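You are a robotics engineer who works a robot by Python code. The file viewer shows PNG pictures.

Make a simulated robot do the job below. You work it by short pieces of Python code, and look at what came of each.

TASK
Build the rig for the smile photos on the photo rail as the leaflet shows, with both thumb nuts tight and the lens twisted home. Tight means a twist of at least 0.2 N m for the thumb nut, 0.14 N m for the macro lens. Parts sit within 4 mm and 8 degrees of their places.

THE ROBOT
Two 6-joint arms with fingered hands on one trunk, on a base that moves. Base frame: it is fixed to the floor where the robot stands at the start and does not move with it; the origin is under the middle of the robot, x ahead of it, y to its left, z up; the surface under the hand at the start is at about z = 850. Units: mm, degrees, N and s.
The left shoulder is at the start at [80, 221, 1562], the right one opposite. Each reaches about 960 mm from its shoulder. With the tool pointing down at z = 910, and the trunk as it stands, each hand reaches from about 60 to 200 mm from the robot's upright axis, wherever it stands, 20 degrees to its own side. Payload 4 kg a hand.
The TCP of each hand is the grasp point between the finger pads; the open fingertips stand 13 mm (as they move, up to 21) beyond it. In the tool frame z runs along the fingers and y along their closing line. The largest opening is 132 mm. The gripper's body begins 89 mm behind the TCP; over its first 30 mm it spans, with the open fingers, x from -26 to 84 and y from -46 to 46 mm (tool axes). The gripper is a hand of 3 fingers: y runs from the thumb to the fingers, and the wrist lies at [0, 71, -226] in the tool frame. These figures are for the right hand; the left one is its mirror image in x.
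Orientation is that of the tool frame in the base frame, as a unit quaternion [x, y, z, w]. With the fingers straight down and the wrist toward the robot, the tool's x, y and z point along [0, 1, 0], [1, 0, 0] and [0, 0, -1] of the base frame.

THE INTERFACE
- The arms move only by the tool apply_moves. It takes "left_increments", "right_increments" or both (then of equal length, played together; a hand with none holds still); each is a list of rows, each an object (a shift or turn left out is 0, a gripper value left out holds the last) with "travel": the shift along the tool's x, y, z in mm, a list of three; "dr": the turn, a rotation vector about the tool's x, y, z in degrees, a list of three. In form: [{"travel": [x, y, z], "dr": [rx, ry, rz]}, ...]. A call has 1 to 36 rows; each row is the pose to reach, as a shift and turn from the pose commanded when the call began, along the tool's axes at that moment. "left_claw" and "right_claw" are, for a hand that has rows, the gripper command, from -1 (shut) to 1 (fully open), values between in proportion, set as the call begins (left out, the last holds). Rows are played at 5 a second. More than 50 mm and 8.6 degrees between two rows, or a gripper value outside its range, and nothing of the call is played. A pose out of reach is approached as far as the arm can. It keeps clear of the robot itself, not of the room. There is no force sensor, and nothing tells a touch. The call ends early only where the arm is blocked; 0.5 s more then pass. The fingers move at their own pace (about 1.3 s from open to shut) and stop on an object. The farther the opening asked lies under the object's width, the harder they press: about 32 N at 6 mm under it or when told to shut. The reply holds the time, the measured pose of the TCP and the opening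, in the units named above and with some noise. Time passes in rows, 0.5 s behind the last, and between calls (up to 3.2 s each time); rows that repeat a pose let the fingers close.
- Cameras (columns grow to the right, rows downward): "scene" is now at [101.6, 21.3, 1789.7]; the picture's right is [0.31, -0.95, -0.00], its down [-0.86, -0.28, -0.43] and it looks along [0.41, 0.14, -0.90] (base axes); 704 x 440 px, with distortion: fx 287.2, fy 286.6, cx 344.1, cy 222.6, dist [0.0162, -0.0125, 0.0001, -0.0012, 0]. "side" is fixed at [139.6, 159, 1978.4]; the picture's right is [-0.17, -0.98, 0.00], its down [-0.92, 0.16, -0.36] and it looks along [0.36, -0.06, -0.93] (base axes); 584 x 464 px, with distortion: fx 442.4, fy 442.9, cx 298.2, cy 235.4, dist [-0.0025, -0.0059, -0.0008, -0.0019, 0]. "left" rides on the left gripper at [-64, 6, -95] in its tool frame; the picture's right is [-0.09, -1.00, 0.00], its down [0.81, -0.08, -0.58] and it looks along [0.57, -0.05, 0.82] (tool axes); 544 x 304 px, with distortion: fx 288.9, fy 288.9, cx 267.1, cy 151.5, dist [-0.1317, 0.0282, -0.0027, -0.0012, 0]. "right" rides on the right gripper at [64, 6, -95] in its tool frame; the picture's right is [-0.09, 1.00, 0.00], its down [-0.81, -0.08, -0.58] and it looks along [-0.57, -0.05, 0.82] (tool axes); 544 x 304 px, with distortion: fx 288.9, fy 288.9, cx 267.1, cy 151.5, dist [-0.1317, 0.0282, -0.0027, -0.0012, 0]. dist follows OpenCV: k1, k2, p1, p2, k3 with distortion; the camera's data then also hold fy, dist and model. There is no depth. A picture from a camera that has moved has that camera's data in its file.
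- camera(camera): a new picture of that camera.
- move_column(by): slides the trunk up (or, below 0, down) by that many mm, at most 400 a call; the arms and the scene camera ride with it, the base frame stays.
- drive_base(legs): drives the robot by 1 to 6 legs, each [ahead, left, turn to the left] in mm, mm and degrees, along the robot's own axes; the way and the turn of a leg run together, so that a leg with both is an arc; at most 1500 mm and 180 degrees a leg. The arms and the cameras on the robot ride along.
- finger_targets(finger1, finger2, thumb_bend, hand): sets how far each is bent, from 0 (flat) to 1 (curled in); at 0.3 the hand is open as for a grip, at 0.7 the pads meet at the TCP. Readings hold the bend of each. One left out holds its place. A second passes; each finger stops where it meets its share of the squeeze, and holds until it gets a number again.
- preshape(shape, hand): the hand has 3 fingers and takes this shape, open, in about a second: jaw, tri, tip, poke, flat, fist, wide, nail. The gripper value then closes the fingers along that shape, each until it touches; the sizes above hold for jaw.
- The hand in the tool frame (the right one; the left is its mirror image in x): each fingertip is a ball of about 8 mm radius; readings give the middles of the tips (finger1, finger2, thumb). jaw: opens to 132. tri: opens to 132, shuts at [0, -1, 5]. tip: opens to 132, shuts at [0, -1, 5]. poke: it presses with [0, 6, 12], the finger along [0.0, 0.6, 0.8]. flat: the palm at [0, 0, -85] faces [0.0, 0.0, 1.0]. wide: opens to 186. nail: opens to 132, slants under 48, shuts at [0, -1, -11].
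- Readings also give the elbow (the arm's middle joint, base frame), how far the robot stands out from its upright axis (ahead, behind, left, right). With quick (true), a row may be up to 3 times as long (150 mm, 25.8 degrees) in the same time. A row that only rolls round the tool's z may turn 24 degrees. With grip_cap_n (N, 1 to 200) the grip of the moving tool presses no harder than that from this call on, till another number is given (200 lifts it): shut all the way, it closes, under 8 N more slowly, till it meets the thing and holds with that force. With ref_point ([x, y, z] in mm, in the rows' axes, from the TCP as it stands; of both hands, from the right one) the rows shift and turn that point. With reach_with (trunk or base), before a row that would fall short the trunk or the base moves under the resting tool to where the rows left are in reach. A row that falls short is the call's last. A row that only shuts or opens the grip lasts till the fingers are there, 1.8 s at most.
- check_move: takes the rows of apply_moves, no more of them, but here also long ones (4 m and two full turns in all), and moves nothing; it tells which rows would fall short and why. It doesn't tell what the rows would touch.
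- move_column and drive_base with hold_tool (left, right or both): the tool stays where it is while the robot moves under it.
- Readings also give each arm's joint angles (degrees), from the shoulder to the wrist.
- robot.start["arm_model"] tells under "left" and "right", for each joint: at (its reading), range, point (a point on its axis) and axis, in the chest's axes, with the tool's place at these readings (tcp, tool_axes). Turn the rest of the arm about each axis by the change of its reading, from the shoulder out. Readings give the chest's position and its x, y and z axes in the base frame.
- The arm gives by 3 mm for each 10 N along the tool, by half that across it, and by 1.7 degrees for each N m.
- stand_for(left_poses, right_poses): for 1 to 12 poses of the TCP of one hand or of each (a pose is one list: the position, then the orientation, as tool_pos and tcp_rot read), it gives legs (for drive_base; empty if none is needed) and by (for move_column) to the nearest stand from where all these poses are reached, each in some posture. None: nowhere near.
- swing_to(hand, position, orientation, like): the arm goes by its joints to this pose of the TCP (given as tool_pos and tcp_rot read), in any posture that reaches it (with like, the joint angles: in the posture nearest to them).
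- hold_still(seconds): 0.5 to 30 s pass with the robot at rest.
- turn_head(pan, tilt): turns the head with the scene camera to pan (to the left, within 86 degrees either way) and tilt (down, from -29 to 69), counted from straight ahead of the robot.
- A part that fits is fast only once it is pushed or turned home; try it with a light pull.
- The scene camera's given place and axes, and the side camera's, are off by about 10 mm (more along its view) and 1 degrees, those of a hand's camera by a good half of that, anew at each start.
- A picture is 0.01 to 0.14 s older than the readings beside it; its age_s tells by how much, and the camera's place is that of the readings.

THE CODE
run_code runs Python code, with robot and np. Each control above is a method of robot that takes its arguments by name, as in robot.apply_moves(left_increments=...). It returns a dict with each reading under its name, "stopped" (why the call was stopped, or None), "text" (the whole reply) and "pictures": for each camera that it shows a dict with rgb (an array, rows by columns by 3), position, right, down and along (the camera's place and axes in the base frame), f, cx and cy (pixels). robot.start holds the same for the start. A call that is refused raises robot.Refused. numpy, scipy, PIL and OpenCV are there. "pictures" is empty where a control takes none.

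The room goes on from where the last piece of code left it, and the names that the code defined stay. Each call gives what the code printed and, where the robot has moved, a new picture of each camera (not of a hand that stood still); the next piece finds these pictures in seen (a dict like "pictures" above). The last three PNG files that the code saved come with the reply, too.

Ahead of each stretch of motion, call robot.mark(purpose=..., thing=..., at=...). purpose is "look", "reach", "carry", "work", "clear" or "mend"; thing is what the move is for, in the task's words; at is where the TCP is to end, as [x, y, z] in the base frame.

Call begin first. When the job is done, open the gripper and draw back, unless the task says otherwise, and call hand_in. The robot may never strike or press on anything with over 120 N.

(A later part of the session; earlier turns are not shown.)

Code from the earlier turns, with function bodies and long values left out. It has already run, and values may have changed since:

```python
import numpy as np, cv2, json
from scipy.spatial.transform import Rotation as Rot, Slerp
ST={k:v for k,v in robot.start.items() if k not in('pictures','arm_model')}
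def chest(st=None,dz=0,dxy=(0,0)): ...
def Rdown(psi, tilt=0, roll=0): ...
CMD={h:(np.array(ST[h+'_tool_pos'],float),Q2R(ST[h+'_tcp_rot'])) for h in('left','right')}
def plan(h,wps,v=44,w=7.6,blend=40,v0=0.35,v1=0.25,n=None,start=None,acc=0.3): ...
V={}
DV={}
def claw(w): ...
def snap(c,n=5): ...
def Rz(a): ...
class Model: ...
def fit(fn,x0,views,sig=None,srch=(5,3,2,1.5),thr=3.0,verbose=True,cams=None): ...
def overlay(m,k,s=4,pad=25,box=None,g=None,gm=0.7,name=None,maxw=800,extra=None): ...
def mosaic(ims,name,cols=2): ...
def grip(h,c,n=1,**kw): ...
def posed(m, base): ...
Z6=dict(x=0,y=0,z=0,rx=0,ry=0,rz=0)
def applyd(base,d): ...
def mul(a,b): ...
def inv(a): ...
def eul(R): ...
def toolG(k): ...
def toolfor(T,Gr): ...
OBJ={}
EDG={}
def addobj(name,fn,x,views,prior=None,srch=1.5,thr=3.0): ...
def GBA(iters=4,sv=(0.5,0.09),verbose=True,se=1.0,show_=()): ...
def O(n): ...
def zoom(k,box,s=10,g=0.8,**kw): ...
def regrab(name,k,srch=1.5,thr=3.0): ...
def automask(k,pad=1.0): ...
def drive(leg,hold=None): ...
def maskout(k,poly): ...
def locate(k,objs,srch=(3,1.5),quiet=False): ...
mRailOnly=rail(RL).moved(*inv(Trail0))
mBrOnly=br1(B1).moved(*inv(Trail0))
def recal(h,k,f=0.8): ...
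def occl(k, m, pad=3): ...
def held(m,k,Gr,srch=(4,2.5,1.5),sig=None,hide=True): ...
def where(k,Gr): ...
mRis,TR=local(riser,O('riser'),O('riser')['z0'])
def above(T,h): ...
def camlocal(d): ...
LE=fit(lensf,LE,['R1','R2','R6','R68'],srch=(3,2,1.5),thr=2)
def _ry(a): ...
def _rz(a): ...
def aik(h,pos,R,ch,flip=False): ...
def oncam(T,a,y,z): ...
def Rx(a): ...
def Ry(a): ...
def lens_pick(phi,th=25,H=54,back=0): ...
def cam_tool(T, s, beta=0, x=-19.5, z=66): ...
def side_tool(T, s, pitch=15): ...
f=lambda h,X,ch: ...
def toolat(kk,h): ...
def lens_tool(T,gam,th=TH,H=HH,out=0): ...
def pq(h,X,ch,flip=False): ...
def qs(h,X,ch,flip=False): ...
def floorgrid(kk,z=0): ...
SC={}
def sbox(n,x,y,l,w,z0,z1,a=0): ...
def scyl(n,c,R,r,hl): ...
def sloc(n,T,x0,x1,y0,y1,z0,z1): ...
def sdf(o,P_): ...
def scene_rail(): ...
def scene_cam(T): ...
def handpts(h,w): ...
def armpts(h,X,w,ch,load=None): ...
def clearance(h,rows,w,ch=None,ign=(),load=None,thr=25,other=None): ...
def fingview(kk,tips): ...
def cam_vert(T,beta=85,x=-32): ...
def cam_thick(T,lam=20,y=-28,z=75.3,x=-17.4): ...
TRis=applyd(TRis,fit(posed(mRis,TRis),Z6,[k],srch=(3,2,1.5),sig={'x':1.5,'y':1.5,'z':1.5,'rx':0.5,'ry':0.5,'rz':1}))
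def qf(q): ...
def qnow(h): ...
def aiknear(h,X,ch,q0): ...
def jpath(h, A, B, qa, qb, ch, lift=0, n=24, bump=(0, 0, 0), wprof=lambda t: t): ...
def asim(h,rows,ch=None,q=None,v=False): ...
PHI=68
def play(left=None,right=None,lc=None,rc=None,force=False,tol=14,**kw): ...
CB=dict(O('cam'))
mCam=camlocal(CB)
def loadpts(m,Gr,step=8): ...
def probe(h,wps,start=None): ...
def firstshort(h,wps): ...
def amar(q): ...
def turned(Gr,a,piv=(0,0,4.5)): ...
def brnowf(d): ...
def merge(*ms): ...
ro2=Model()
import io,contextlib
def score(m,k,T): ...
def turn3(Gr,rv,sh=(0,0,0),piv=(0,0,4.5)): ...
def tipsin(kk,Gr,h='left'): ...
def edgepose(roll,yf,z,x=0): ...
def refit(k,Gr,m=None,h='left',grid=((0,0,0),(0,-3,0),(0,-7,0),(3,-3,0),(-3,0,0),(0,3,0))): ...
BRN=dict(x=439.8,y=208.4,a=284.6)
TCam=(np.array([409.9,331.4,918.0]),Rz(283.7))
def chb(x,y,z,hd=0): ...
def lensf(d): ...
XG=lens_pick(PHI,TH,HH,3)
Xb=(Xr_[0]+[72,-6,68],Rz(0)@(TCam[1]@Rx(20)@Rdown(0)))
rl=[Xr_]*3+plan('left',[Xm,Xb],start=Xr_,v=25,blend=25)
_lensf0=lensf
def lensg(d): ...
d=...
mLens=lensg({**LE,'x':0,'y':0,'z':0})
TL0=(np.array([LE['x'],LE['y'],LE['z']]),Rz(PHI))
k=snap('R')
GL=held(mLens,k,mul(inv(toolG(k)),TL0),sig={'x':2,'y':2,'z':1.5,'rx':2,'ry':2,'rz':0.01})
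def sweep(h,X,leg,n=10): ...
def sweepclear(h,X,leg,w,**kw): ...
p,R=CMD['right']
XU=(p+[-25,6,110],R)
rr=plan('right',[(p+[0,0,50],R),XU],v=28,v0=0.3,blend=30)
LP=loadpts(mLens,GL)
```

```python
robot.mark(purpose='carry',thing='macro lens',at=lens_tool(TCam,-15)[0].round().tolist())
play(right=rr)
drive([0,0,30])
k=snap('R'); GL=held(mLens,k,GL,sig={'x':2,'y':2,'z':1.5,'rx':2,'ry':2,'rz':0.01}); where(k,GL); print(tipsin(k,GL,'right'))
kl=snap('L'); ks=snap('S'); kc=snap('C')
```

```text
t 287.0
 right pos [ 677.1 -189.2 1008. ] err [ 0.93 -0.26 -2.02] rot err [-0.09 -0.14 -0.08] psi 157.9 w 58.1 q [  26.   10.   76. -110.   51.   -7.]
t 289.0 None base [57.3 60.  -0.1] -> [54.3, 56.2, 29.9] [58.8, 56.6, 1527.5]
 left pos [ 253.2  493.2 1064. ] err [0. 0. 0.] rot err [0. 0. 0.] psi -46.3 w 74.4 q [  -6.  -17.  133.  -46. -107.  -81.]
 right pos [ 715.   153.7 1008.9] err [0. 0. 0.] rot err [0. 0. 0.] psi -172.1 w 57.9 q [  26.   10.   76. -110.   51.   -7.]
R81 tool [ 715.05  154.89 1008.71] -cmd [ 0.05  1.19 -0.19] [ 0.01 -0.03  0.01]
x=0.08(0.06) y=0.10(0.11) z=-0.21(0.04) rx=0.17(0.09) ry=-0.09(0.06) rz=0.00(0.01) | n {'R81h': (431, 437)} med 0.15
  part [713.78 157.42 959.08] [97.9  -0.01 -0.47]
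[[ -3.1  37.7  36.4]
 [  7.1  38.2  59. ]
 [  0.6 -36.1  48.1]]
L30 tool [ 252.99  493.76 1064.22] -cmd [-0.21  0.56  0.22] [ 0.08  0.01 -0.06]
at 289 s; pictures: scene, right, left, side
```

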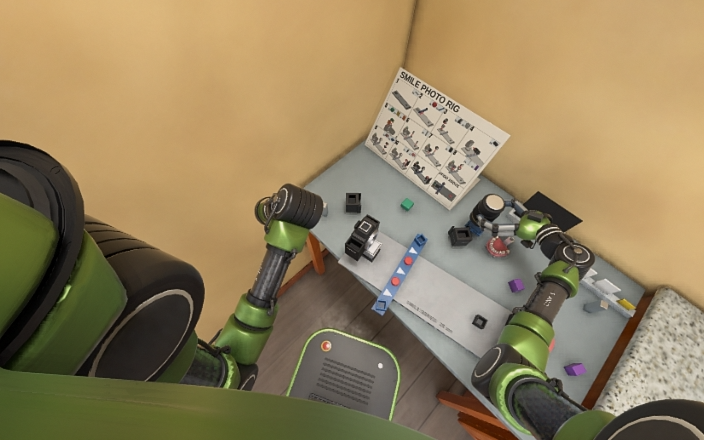

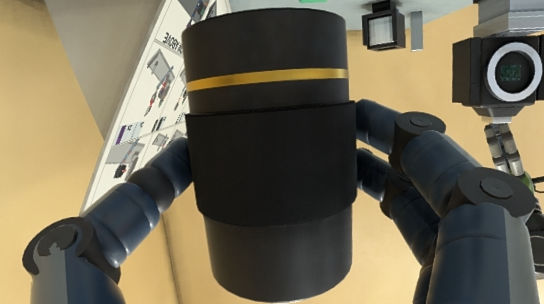

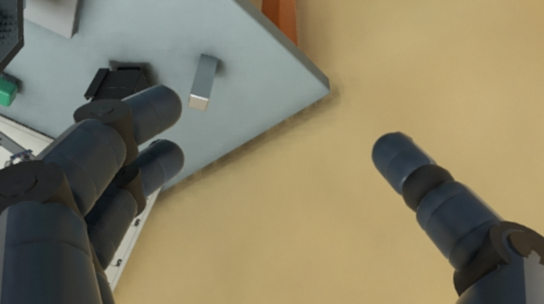

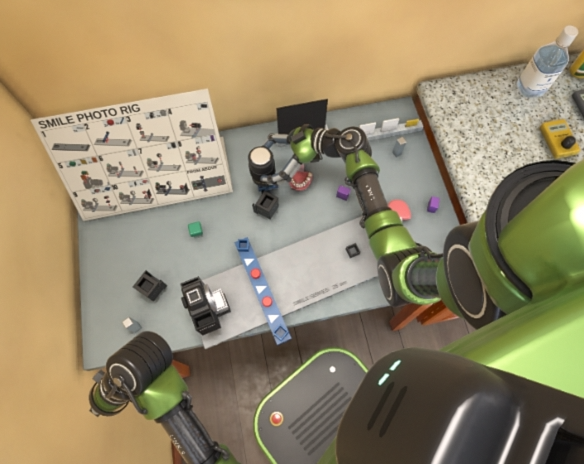

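```python
ML=np.c_[[0,0,-1.],[0,-1.,0],[-1.,0,0]]
def lensT(gam,out=0,dy=0,dz=0,T=None):
    T=T or TCam; return mul(T,(np.array([106.3+out,dy,CB['rz']+dz]),Rx(-gam)@ML))
def cam_vert(T,beta=88,x=-32): return mul(T,(np.array([x,-51.5,48.8]),Ry(-beta)@Rdown(0)))
# the camera body as seen from the front in R81 and from the head and side cameras
rigm=merge(ro2,brnowf(BRN),mRis.moved(*TRis))
automask('R81'); occl('R81',mLens.moved(*mul(toolG('R81'),GL)))
d=fit(posed(mCam,TCam),Z6,['R81'],srch=(4,2.5,1.5),sig={'x':2,'y':2,'z':2,'rx':0.3,'ry':0.3,'rz':0.3})
mosaic([overlay(mRis.moved(*TRis),'R81',s=9,box=(430,0,544,125),maxw=1200,extra=mCam.moved(*applyd(TCam,d))),zoom('R81',(430,0,544,125),7)],'a.png',2)
ch=chest()
XLh=cam_vert(TCam,88,-78); qb=aik('left',*XLh,ch); print(qb.round())
wl_=jpath('left',CMD['left'],XLh,qnow('left'),qb,ch,lift=10,bump=(-10,25,0)); rl=plan('left',wl_,blend=5,w=7.6); asim('left',rl)
XRh=toolfor(lensT(-15,22),GL); XR1=toolfor(above(lensT(-15,50),18),GL); qb=aik('right',*XR1,ch); print(qb.round())
wr=jpath('right',CMD['right'],XR1,qnow('right'),qb,ch,lift=25,bump=(0,-25,0)); rr=plan('right',wr+[XRh],blend=12,w=7.6); asim('right',rr)
LP=loadpts(mLens,GL)
clearance('left',rl,100,other=(rr,58),thr=40); clearance('right',rr,58,load=LP,thr=40)
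print(firstshort('left',rl),firstshort('right',rr))
```

```text
x=0.09(0.83) y=-1.26(0.79) z=-0.13(0.13) rx=0.27(0.25) ry=0.07(0.28) rz=-0.09(0.27) | n {'R81': (198, 220)} med 0.26
[  20.   10.   65.   38. -105. -126.]
  left 16 rows, min margin 8 at 0, max dq 8, end [  20.   10.   65.   38. -105. -126.]
[ -51.    1.   98.  -60.  -93. -126.]
  right 19 rows, min margin 9 at 5, max dq 18, end [ -52.    5.   90.  -60.  -93. -122.]
  left clear: hump 16 (tip@15), cam 26 (tip@15), wall 28 (wrist@15), rail 38 (tip@15), shoe 39 (tip@15), ARM 114 (elbow/wrist@15)
  right clear: riser 13 (load@18), qr 13 (load@18), ring 15 (load@18), hump 23 (palm@18), cam 23 (load@18), shoe 26 (palm@18)
(None, '') (None, '')
at 289 s; pictures: scene, side, a.png
```

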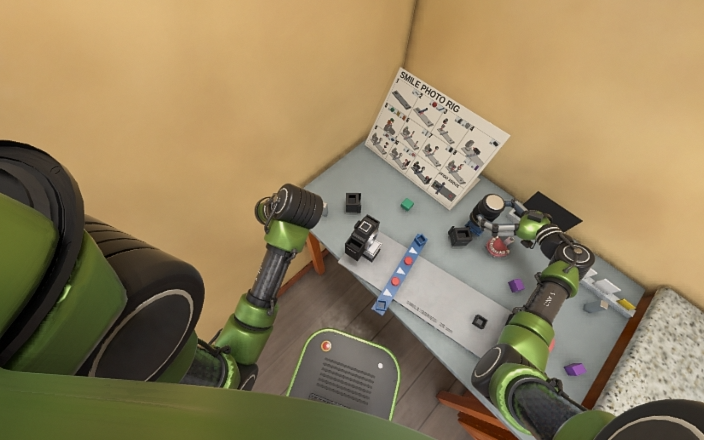

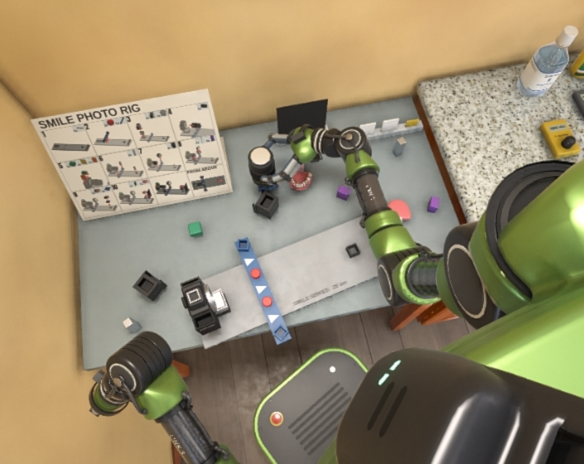

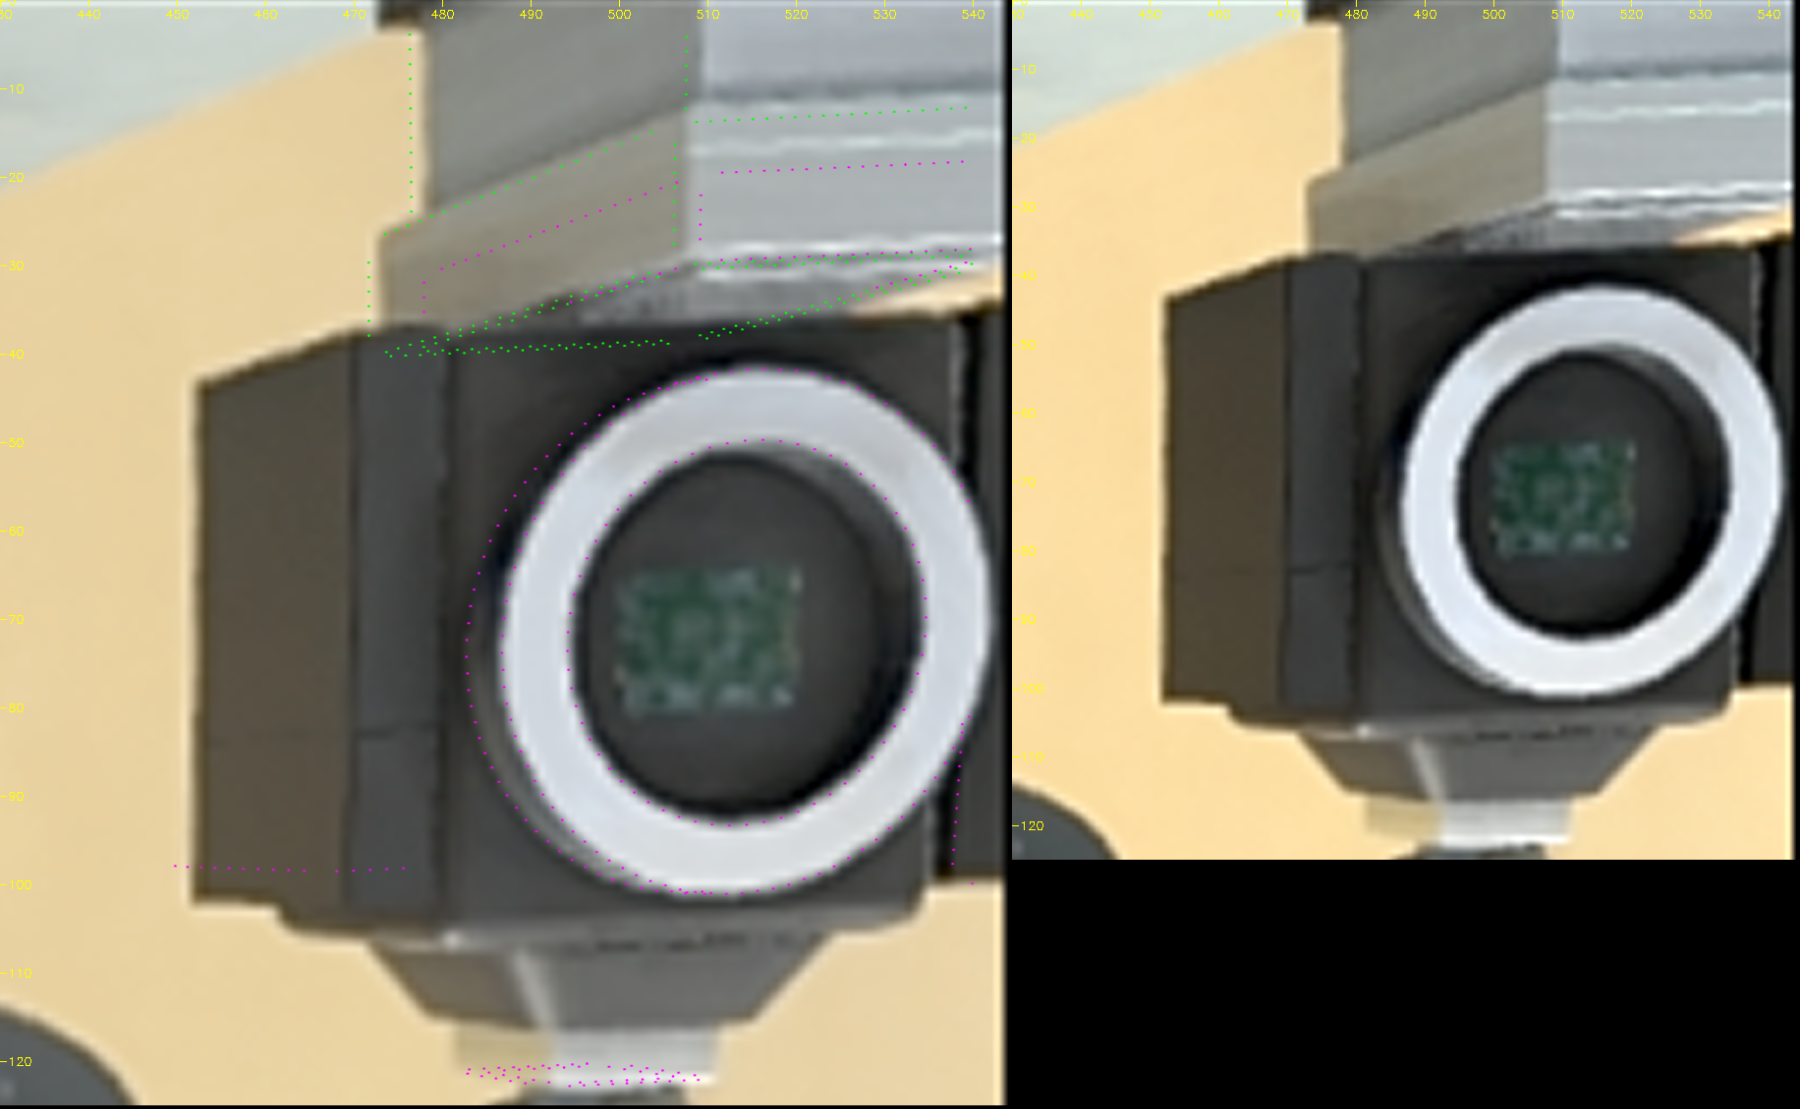

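```python
robot.mark(purpose='carry',thing='macro lens',at=XRh[0].round().tolist())
rl=plan('left',wl_,blend=5,w=7.6,n=len(rr))
play(left=rl,right=rr,lc=claw(100))
k=snap('R'); GL=held(mLens,k,GL,sig={'x':2,'y':2,'z':1.5,'rx':2,'ry':2,'rz':0.01}); where(k,GL); print(tipsin(k,GL,'right'))
kl=snap('L')
CB.update(cz=87,c0=36.6,c1=49.2); mCam=camlocal(CB)
TRis=(TRis[0]+[0.2,-1.0,-1.2],TRis[1]); rigm=merge(ro2,brnowf(BRN),mRis.moved(*TRis))
mosaic([overlay(merge(rigm,mCam.moved(*TCam)),k,s=3,box=(0,0,544,304),maxw=1700)],'a.png',1)
mosaic([overlay(merge(rigm,mCam.moved(*TCam)),kl,s=3,box=(0,0,544,304),maxw=1700)],'b.png',1)
```

```text
t 294.1
 left pos [338.6 397.1 965. ] err [-2.79  2.12 -1.8 ] rot err [-0.04  0.   -0.13] psi -76.1 w 99.7 q [  20.   10.   66.   38. -105. -126.]
 right pos [429.4 255.2 972.3] err [ 0.29  0.11 -2.24] rot err [ 0.07 -0.24 -0.11] psi -166.8 w 57.7 q [ -53.    5.   91.  -60.  -93. -122.]
R82 tool [429.24 256.51 972.29] -cmd [ 0.14  1.42 -2.25] [ 0.02 -0.19 -0.01]
x=0.25(0.04) y=0.22(0.04) z=-0.33(0.10) rx=-0.22(0.33) ry=-0.06(1.31) rz=-0.00(0.01) | n {'R82h': (438, 440)} med 0.17
  part [440.67 208.39 969.06] [ 12.77  74.81 -90.95]
[[ -3.3  37.   36.6]
 [  5.4  37.   58.1]
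 [ -0.  -36.   47.9]]
L31 tool [338.64 397.22 965.72] -cmd [-2.75  2.24 -1.08] [-0.03 -0.01 -0.22]
at 294 s; pictures: scene, right, left, side, a.png, b.png
```

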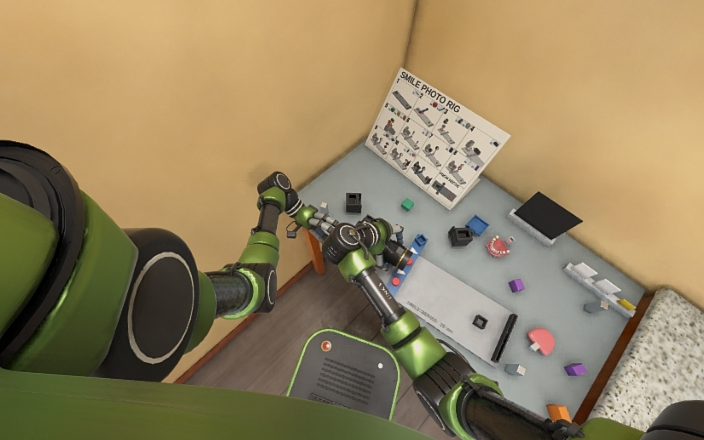

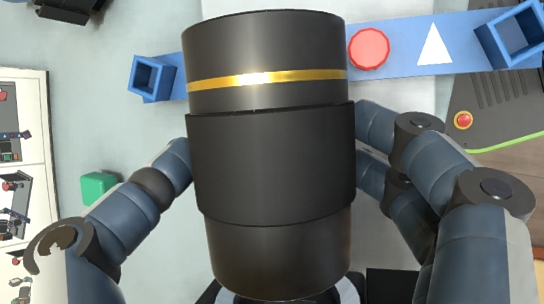

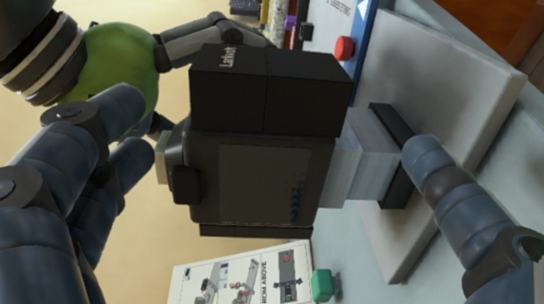

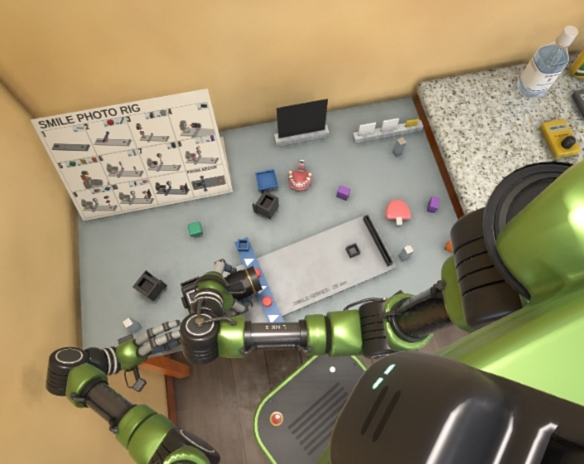

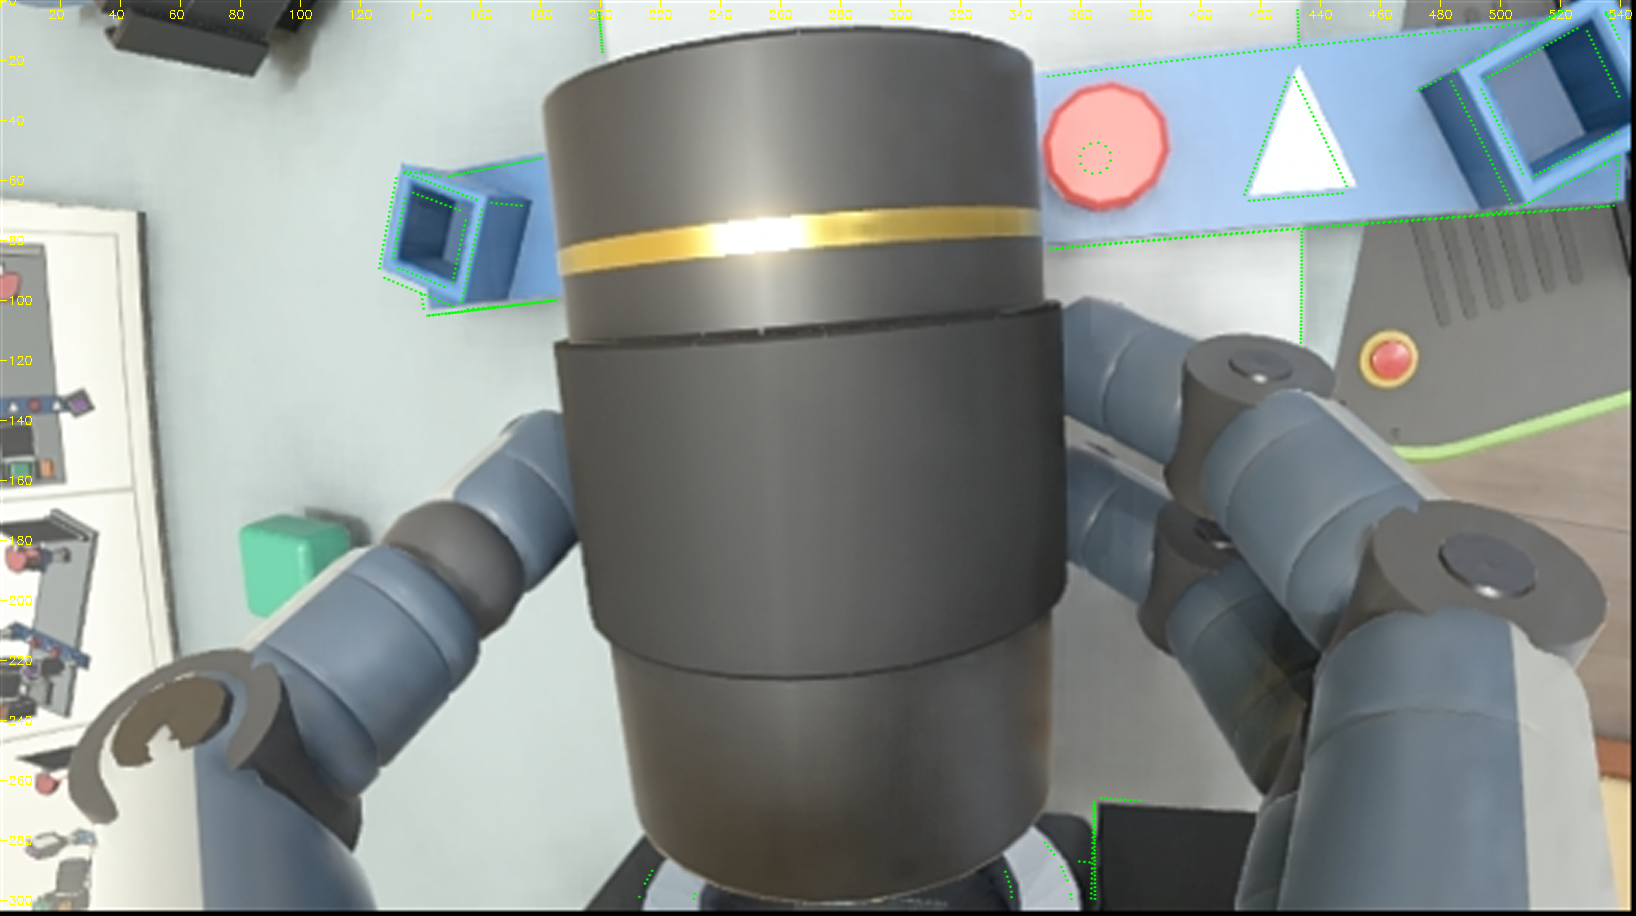

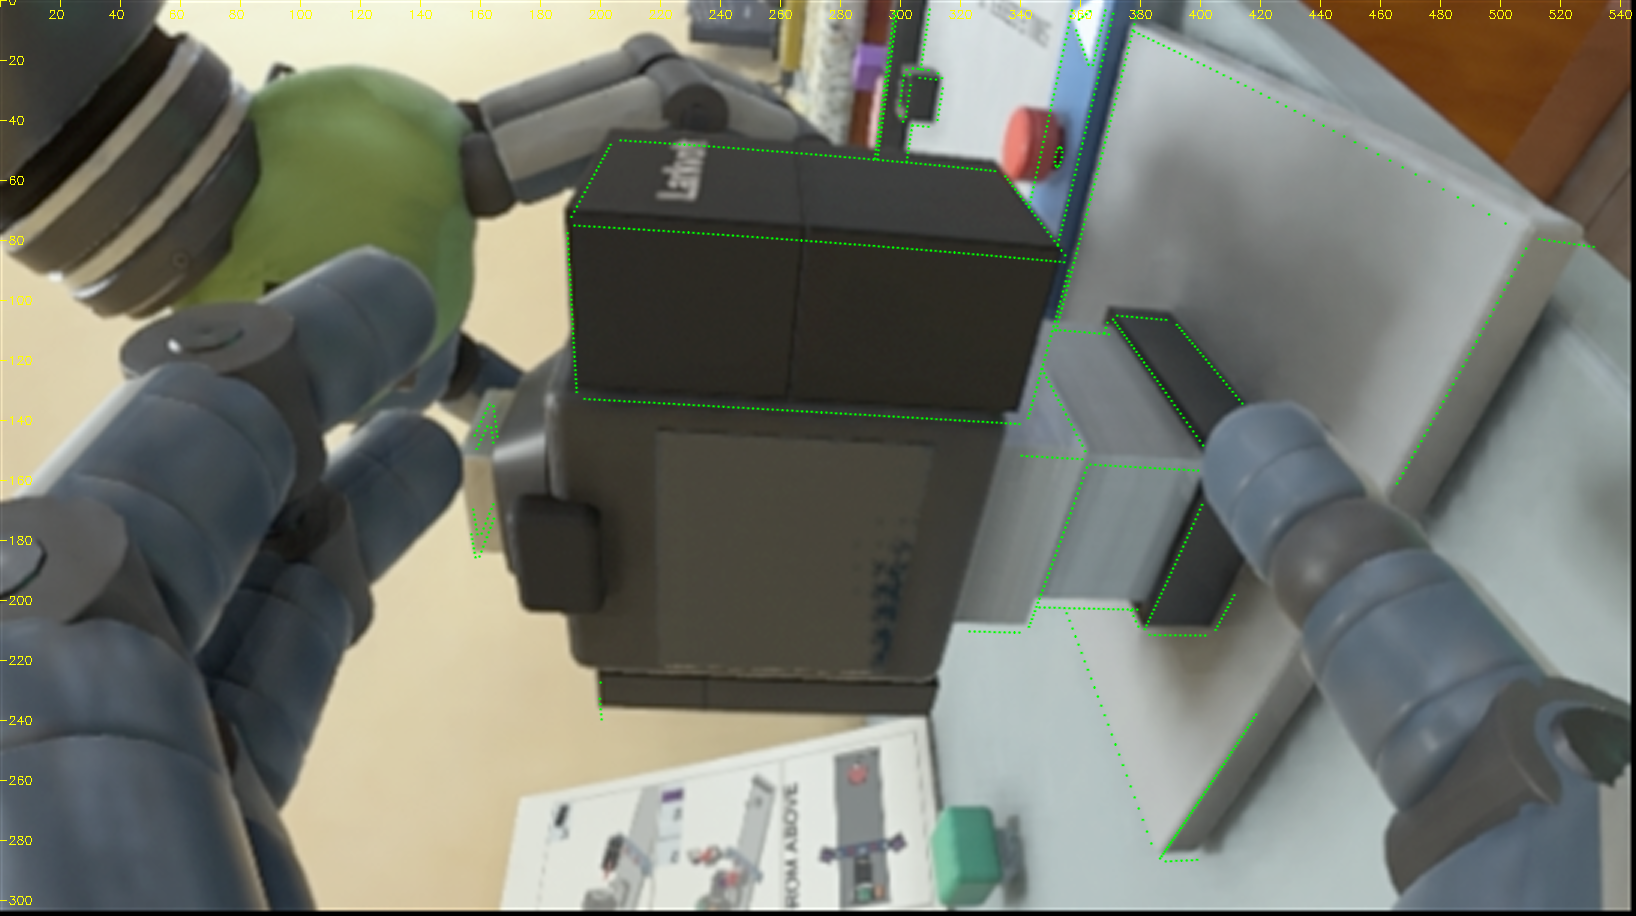

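```python
mRail2=Model(); mRail2.seg=mRailOnly.seg; mRail2.occ=[o for o in mRailOnly.occ if not(abs(o[0][0])<15 and abs(o[0][1])<15)]
def rigparts(d):
    T=(np.array([d['x'],d['y'],0]),Rz(d['a']))
    return T,mul(T,(np.array([d['bx'],d['by'],0]),Rz(d['ba']))),mul(T,(np.array([d['rx'],d['ry'],d['rz']]),np.eye(3))),mul(T,(np.array([d['cx'],d['cy'],d['cz']]),Rz(d['ca'])@Ry(d['cp'])@Rx(d['cr'])))
def camlocal2(d):
    m=camlocal(d); m.box((d['cx'],(d['c0']+d['c1'])/2),d['cl'],d['c1']-d['c0'],d['bz0'],d['cz'],top=False); return m
CB.update(cx=(CB['xf']+CB['xb'])/2,cl=CB['xf']-CB['xb']); mCam=camlocal2(CB)
def rig3(d):
    T,Tb,Tr,Tc=rigparts(d); return merge(mRail2.moved(*T),mBrOnly.moved(*Tb),mRis.moved(*Tr),mCam.moved(*Tc))
RG=dict(x=437.6,y=208.0,a=283.5,bx=0.3,by=0.8,ba=1.1,rx=-127.2,ry=0,rz=866,cx=-127,cy=0,cz=918,ca=0,cp=0,cr=0)
sgR=dict(x=3,y=3,a=1,bx=1,by=1,ba=0.3,rx=0.7,ry=0.7,rz=1,cx=1,cy=1,cz=1,ca=0.7,cp=0.4,cr=0.4)
maskout('L31',[(0,0),(280,0),(280,50),(200,42),(165,130),(0,140)])
VW=['R81','R82','L31','L29']
RG=fit(rig3,RG,VW,sig=sgR,srch=(4,3,2))
addobj('rig3',rig3,RG,VW,prior={n:(RG[n] if n in('x','y','a') else v_,sgR[n]) for n,v_ in dict(RG,bx=0.3,by=0.8,ba=1.1,rx=-127.2,ry=0,cy=0,cx=-127,ca=0,cp=0,cr=0).items()},srch=2.5)
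for i in range(3):
    GBA(2,verbose=False)
    for kk in VW: regrab('rig3',kk,1.5)
GBA(2,show_=['rig3']); RG=dict(O('rig3')); print({kk:DV[kk].round(2) for kk in VW})
mosaic([overlay(rig3(RG),'R82',s=3,box=(0,0,544,304),maxw=1700)],'a.png',1)
mosaic([overlay(rig3(RG),'L31',s=3,box=(0,0,544,304),maxw=1700)],'b.png',1)
```

```text
x=437.63(0.12) y=207.45(0.10) a=283.55(0.05) bx=0.71(0.11) by=0.84(0.14) ba=1.03(0.06) rx=-126.59(0.26) ry=0.07(0.22) rz=866.35(0.12) cx=-127.29(0.18) cy=0.47(0.13) cz=918.18(0.07) ca=1.07(0.08) cp=0.18(0.09) cr=-0.30(0.07) | n {'R81': (351, 353), 'R82': (579, 594), 'L31': (747, 801), 'L29': (487, 495)} med 0.50
left [-5.09 -2.65  8.56 -0.15  0.11  0.13] +- [0.23 0.28 0.31 0.05 0.04 0.04]
right [-1.37 -4.89 -0.82  0.12  0.17 -0.6 ] +- [0.31 0.34 0.33 0.06 0.06 0.06]
side [  2.59 -10.33  -6.6   -0.48  -0.43  -0.45] +- [3.07 4.48 1.06 0.22 0.15 0.05]
scene [ 2.01 -5.22  7.88  0.36 -0.3  -0.18] +- [3.6  3.52 1.39 0.21 0.21 0.1 ]
worst [(('nutR', 'R2'), np.float64(0.6)), (('br0', 'C4'), np.float64(0.45)), (('p2', 'R2'), np.float64(0.39)), (('p2', 'R0'), np.float64(0.35))]
rig3 x=438.18(0.42) y=208.74(0.38) a=283.56(0.09) bx=1.58(0.23) by=-0.06(0.18) ba=1.01(0.09) rx=-126.57(0.31) ry=0.02(0.25) rz=866.21(0.19) cx=-126.61(0.23) cy=-0.14(0.18) cz=917.69(0.16) ca=0.13(0.10) cp=0.29(0.12) cr=-0.14(0.09)
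{'R81': array([ 0.19, -0.09,  0.17,  0.02, -0.02,  0.01]), 'R82': array([ 0.09,  0.1 ,  0.05, -0.04,  0.01, -0.07]), 'L31': array([ 0.06,  0.75,  0.54, -0.08,  0.06, -0.05]), 'L29': array([-0.3 , -0.1 , -0.83,  0.03, -0.01,  0.07])}
at 294 s; pictures: a.png, b.png
```

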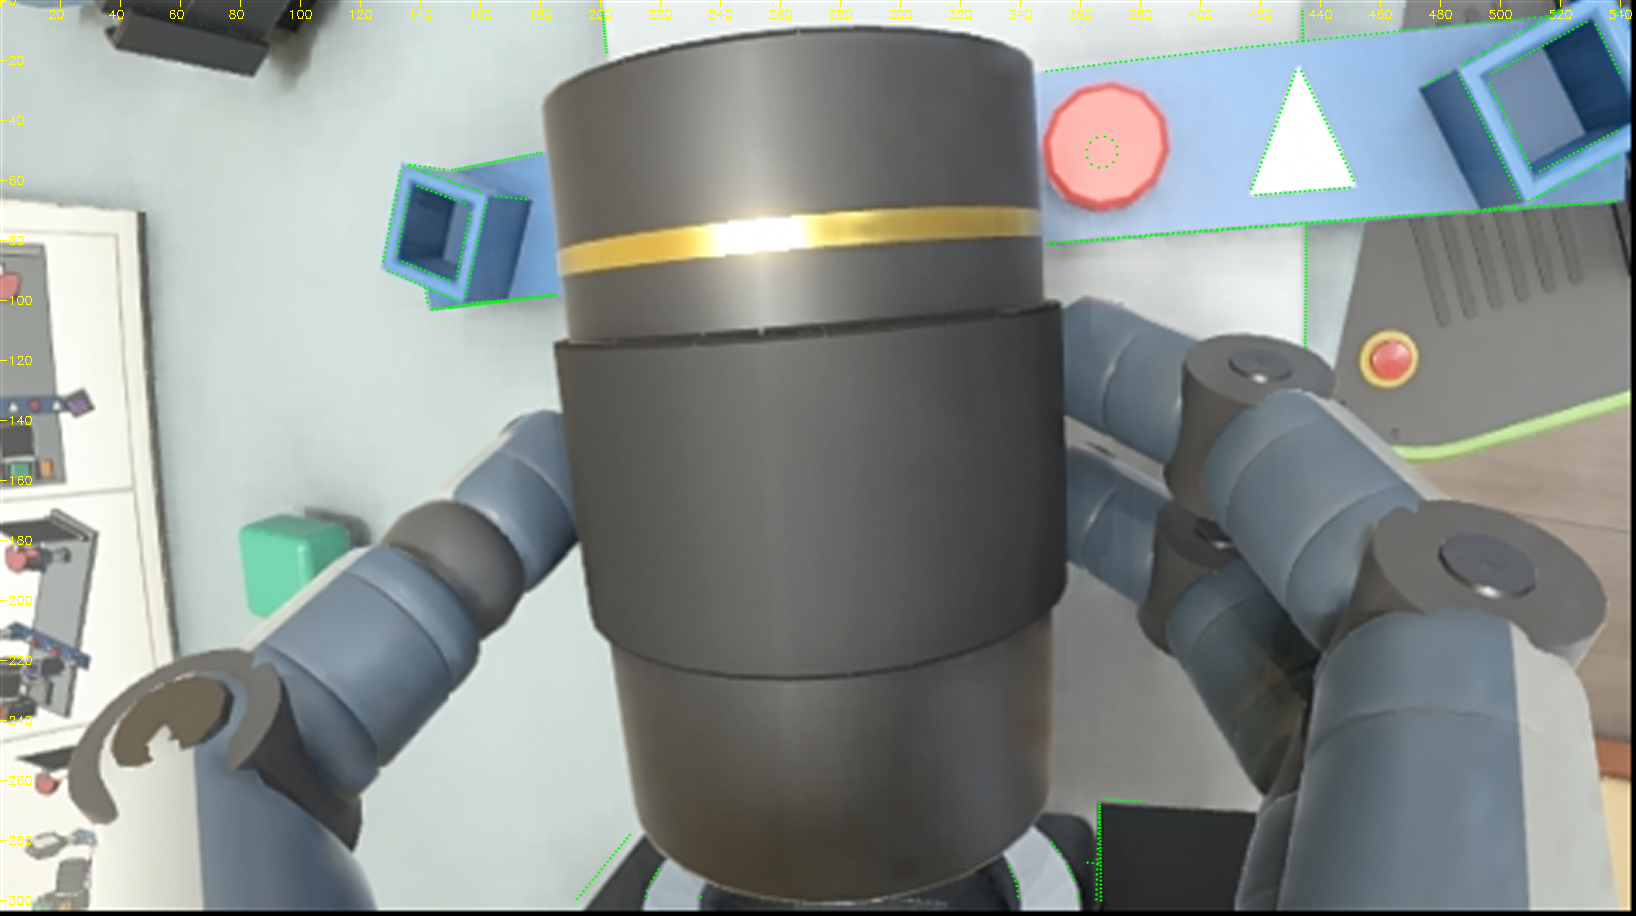

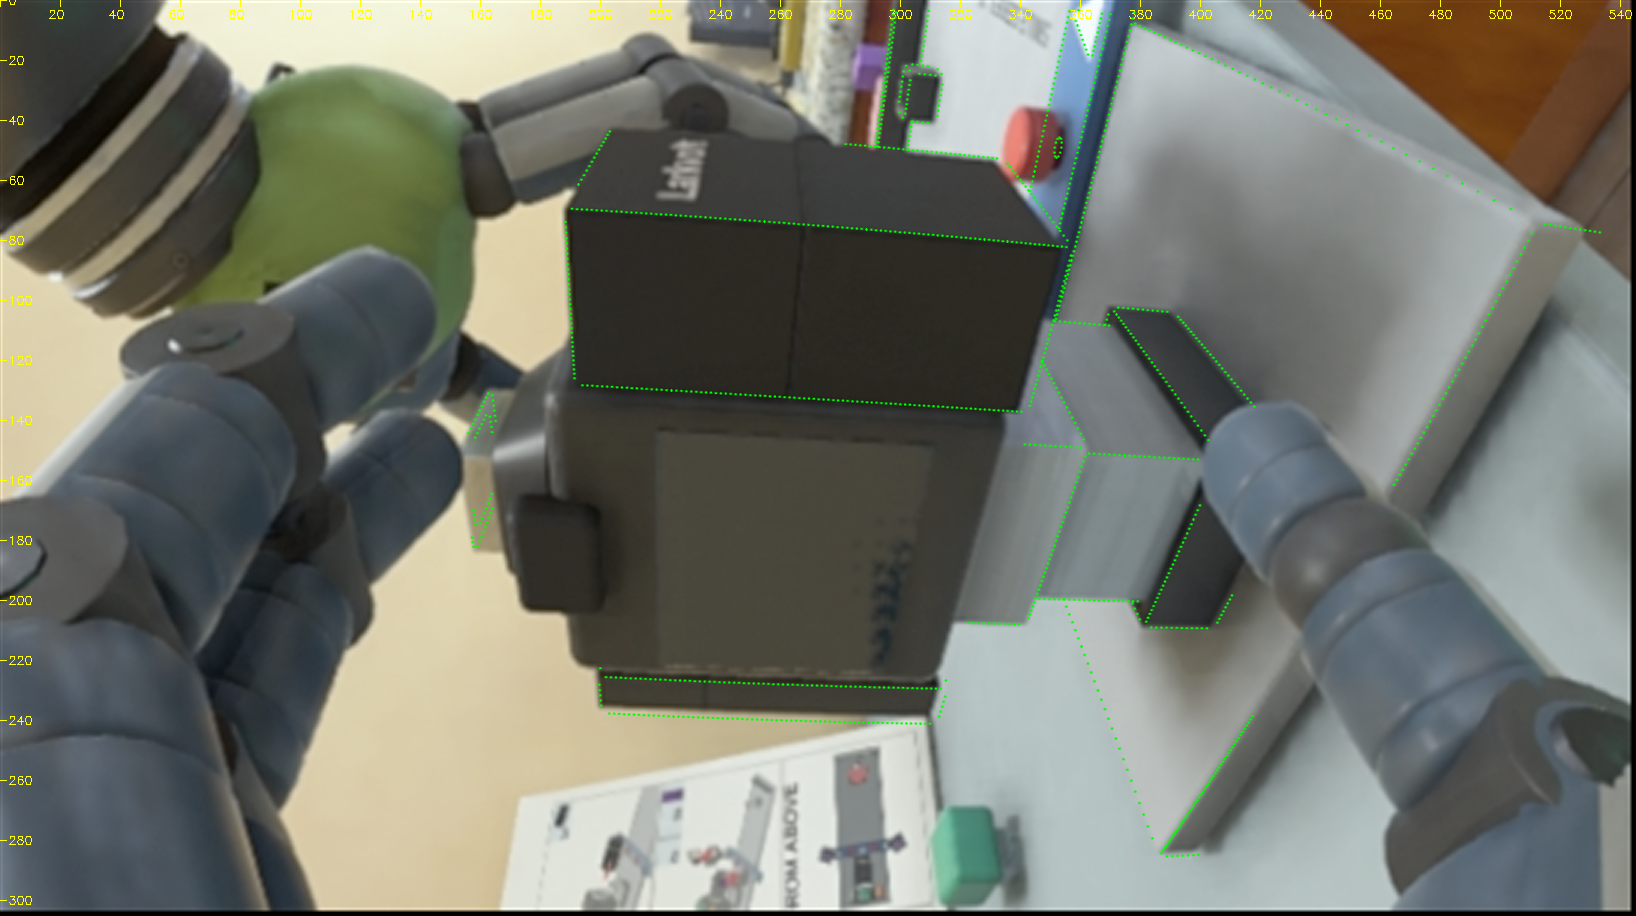

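```python
CB.update(c1=47.2,bz0=11.5); mCam=camlocal2(CB)
TRail,TBr,TRis,TCam=rigparts(RG); OBJ['railonly'][1].update(x=RG['x'],y=RG['y'],a=RG['a']); scene_rail(); scene_cam(TCam)
for key in [q for q in EDG if q[0] in('railonly','rig3')]: del EDG[key]
del OBJ['rig3']
recal('left','L31',1.0); recal('right','R82',1.0)
XS=mul(TCam,(np.array([-31,-51.5,50.]),Ry(-88)@Rdown(0))); rl=plan('left',[XS],v=18,v1=0.3); asim('left',rl); clearance('left',rl,100,other=([CMD['right']],58))
robot.mark(purpose='reach',thing='camera body',at=XS[0].round().tolist())
play(left=rl)
grip('left',-1)
kl=snap('L'); k=snap('R')
def camnow(kl,T0):
    # camera body against the rail, riser and socket in one view
    fixed=merge(mRail2.moved(*TRail),mRis.moved(*TRis)); P0=(TRis[0]+[0,0,40],np.eye(3)); fl=fixed.moved(*inv(P0))
    def fn(d):
        dv={n:d['v'+n] for n in Z6}; A=applyd(P0,dv); return merge(fl.moved(*A),mCam.moved(*mul(mul(A,inv(P0)),applyd(T0,{n:d[n] for n in Z6}))))
    x0={**Z6,**{'v'+n:0. for n in Z6}}; sg={'x':1.5,'y':1.5,'z':1.5,'rx':1.5,'ry':1.5,'rz':1.5,'vx':1,'vy':1,'vz':1,'vrx':0.15,'vry':0.15,'vrz':0.15}
    d=fit(fn,x0,[kl],sig=sg,srch=(5,3,1.5)); T=applyd(T0,{n:d[n] for n in Z6}); rel=mul(inv(TRail),T); print('  camera on rail',rel[0],eul(rel[1])); return T,fn(d)
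maskout(kl,[(0,0),(290,0),(290,30),(170,40),(140,130),(0,140)])
TCam2,m_=camnow(kl,TCam)
mosaic([overlay(m_,kl,s=3,box=(0,0,544,304),maxw=1700)],'b.png',1)
```

```text
left 5 rows, min margin 10 at 0, max dq 2, end [  14.    6.   72.   40. -103. -121.]
  left clear: hump 4 (fing@4), cam 8 (tip@4), shoe 18 (tip@4), riser 19 (tip@4), qr 24 (tip@4), ARM 30 (tip/palm@4)
t 295.5
 left pos [351.6 347.9 969. ] err [ 0.44 -1.59  1.03] rot err [-0.2  -0.27 -0.22] psi -78.7 w 99.7 q [  14.    5.   73.   41. -103. -120.]
t 297.1
 left pos [351.7 347.8 968.7] err [ 0.54 -1.69  0.73] rot err [-0.44 -0.3  -0.21] psi -78.1 w 68.8 q [  14.    5.   73.   41. -103. -121.]
  tips [[-11.3, 43.8, 4.9], [11.3, 42.5, 5.0], [0.5, -44.2, 3.9]] [0.49, 0.49, 0.48]
L32 tool [352.11 347.77 968.88] -cmd [ 0.96 -1.71  0.92] [-0.43 -0.3  -0.27]
R83 tool [429.43 256.61 971.99] -cmd [ 0.31 -0.08 -0.26] [-0.01 -0.05 -0.05]
x=0.82(0.33) y=-0.43(0.35) z=0.97(0.31) rx=-0.47(0.28) ry=0.21(0.33) rz=0.08(0.11) vx=0.54(0.16) vy=-0.72(0.15) vz=0.46(0.18) vrx=-0.15(0.04) vry=-0.05(0.11) vrz=-0.07(0.06) | n {'L32': (500, 511)} med 0.25
  camera on rail [-125.99    0.56  918.66] [ 0.21 -0.12 -0.46]
at 297 s; pictures: scene, left, side, b.png
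```

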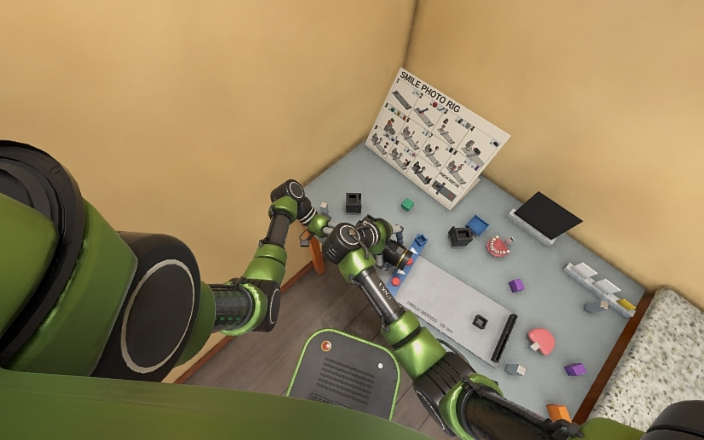

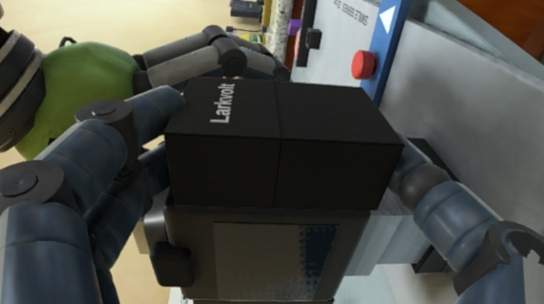

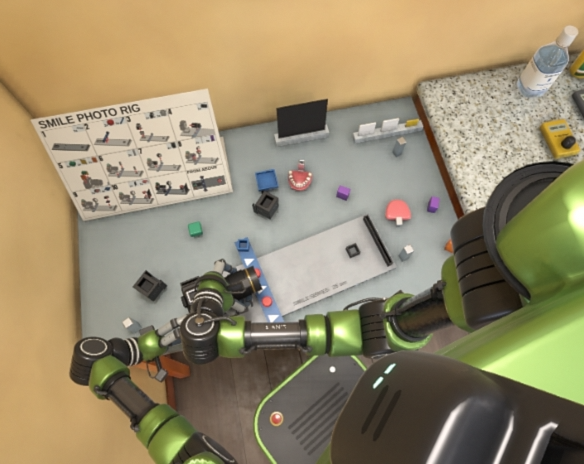

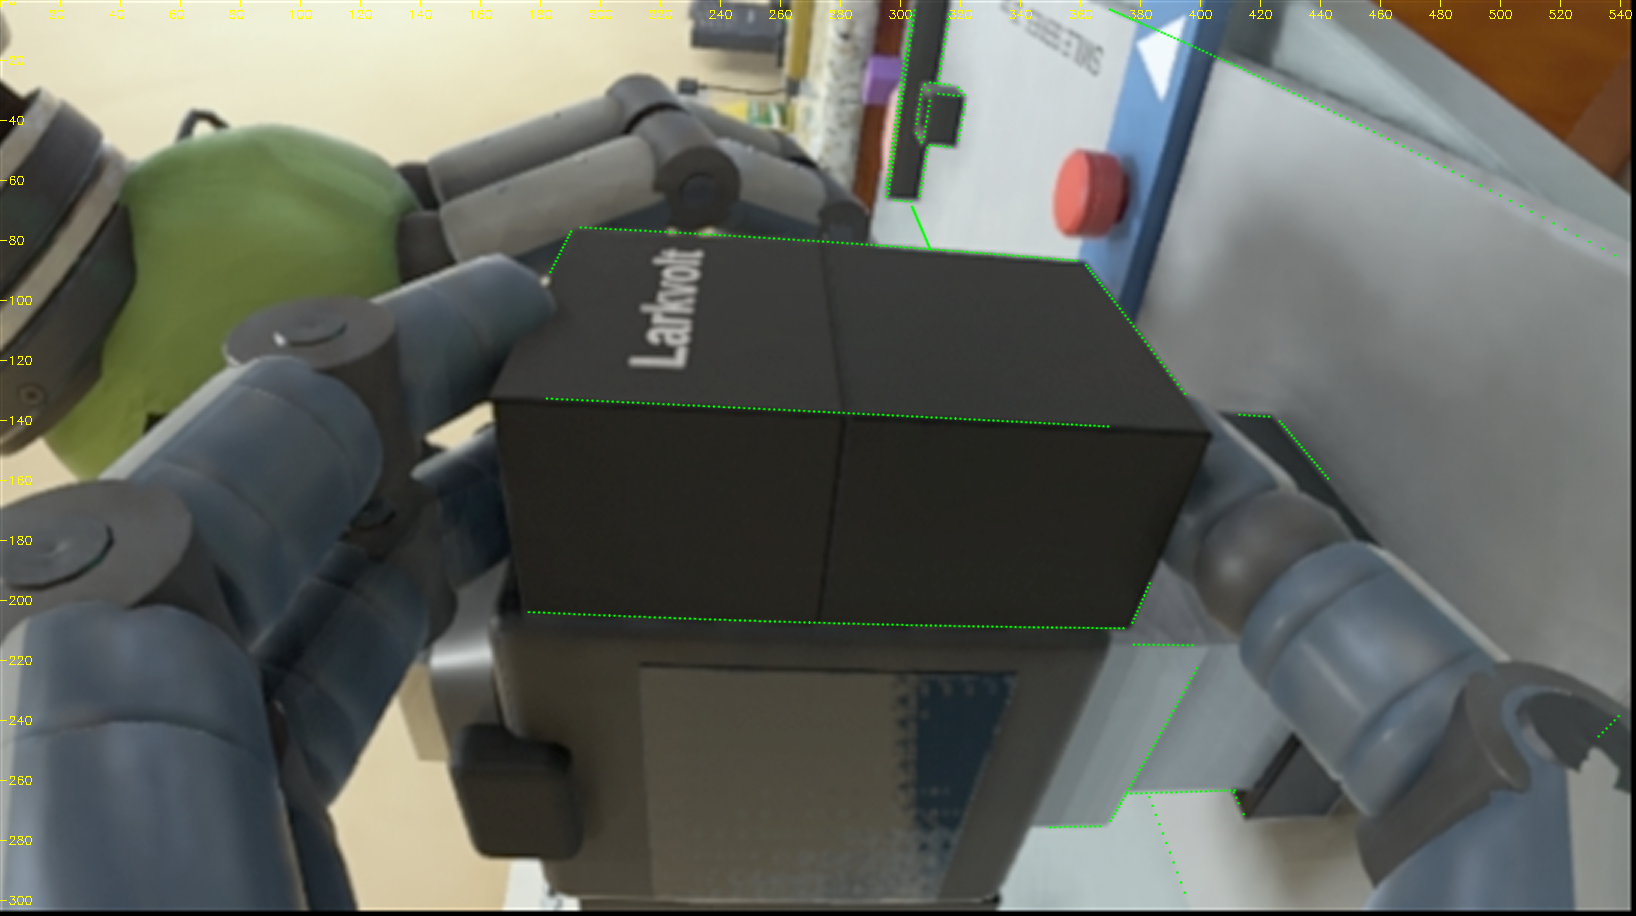

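```python
def lensrel(k,GL,TC):
    T=mul(toolG(k),GL); rel=mul(inv(TC),T); mc=rel[0]+rel[1]@[0,0,101.4]; ax=-rel[1][:,2]
    print('  mount face centre: x %.2f (ring front 12.0, floor 3.9) y %.2f z %.2f ; axis yaw %.2f pitch %.2f'%(mc[0],mc[1],mc[2]-CB['rz'],np.degrees(ax[1]),np.degrees(ax[2]))); return mc
SL={'x':2,'y':2,'z':1.5,'rx':2,'ry':2,'rz':2}
def heldlens(k,GL):
    kb=k+'h'; V[kb]=V[k]; DV[kb]=DV.get(k,np.zeros(6)); automask(kb,0.3); T0=mul(toolG(k),GL)
    fn=lambda d:mLens.moved(*mul(T0,(np.array([d['x'],d['y'],d['z']])-Rot.from_rotvec(np.radians([d['rx'],d['ry'],0])).as_matrix()@[0,0,48]+[0,0,48],Rot.from_rotvec(np.radians([d['rx'],d['ry'],0])).as_matrix())))
    d=fit(fn,dict(x=0,y=0,z=0,rx=0,ry=0),[kb],srch=(5,3,1.5),sig=SL); R_=Rot.from_rotvec(np.radians([d['rx'],d['ry'],0])).as_matrix()
    G1=mul(GL,(np.array([d['x'],d['y'],d['z']])-R_@[0,0,48]+[0,0,48],R_)); automask(k); occl(k,mLens.moved(*mul(toolG(k),G1)),pad=2); return G1
def locrig(k,m,sg=0.7,sr=0.12):
    # adjust the view's pose to a fixed model
    OBJ['tmp']=[lambda d:m,{}, {}]; T=locate(k,['tmp']); del OBJ['tmp']; return T
GL=heldlens(k,GL); fixed=merge(mRail2.moved(*TRail),mBrOnly.moved(*TBr),mRis.moved(*TRis)); locrig(k,fixed)
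d=fit(posed(mCam,TCam),Z6,[k],srch=(3,1.5),sig={'x':1,'y':1,'z':0.5,'rx':0.3,'ry':0.3,'rz':0.3})
lensrel(k,GL,TCam); lensrel(k,GL,TCam2); lensrel(k,GL,applyd(TCam,d))
mosaic([zoom('R82',(180,255,430,304),6.5),zoom(k,(180,255,430,304),6.5),overlay(mCam.moved(*TCam2),k,s=6.5,box=(180,255,430,304),maxw=1700,extra=mLens.moved(*mul(toolG(k),GL)))],'a.png',1)
```

```text
x=-0.15(0.06) y=0.06(0.04) z=0.16(0.04) rx=0.06(0.06) ry=0.23(0.10) | n {'R83h': (442, 445)} med 0.17
 located R83 [429.33 256.81 971.98] -cmd [ 0.21  0.13 -0.27] [-0.   -0.04  0.01] n 525 med 0.29
x=0.40(0.16) y=0.73(0.28) z=0.16(0.41) rx=0.01(0.27) ry=0.18(0.23) rz=0.05(0.22) | n {'R83': (66, 66)} med 0.17
  mount face centre: x 25.46 (ring front 12.0, floor 3.9) y 2.18 z -2.93 ; axis yaw -0.07 pitch 0.74
  mount face centre: x 25.21 (ring front 12.0, floor 3.9) y 1.18 z -4.07 ; axis yaw -0.15 pitch 0.33
  mount face centre: x 26.03 (ring front 12.0, floor 3.9) y 1.45 z -3.05 ; axis yaw -0.12 pitch 0.79
at 297 s; pictures: a.png
```

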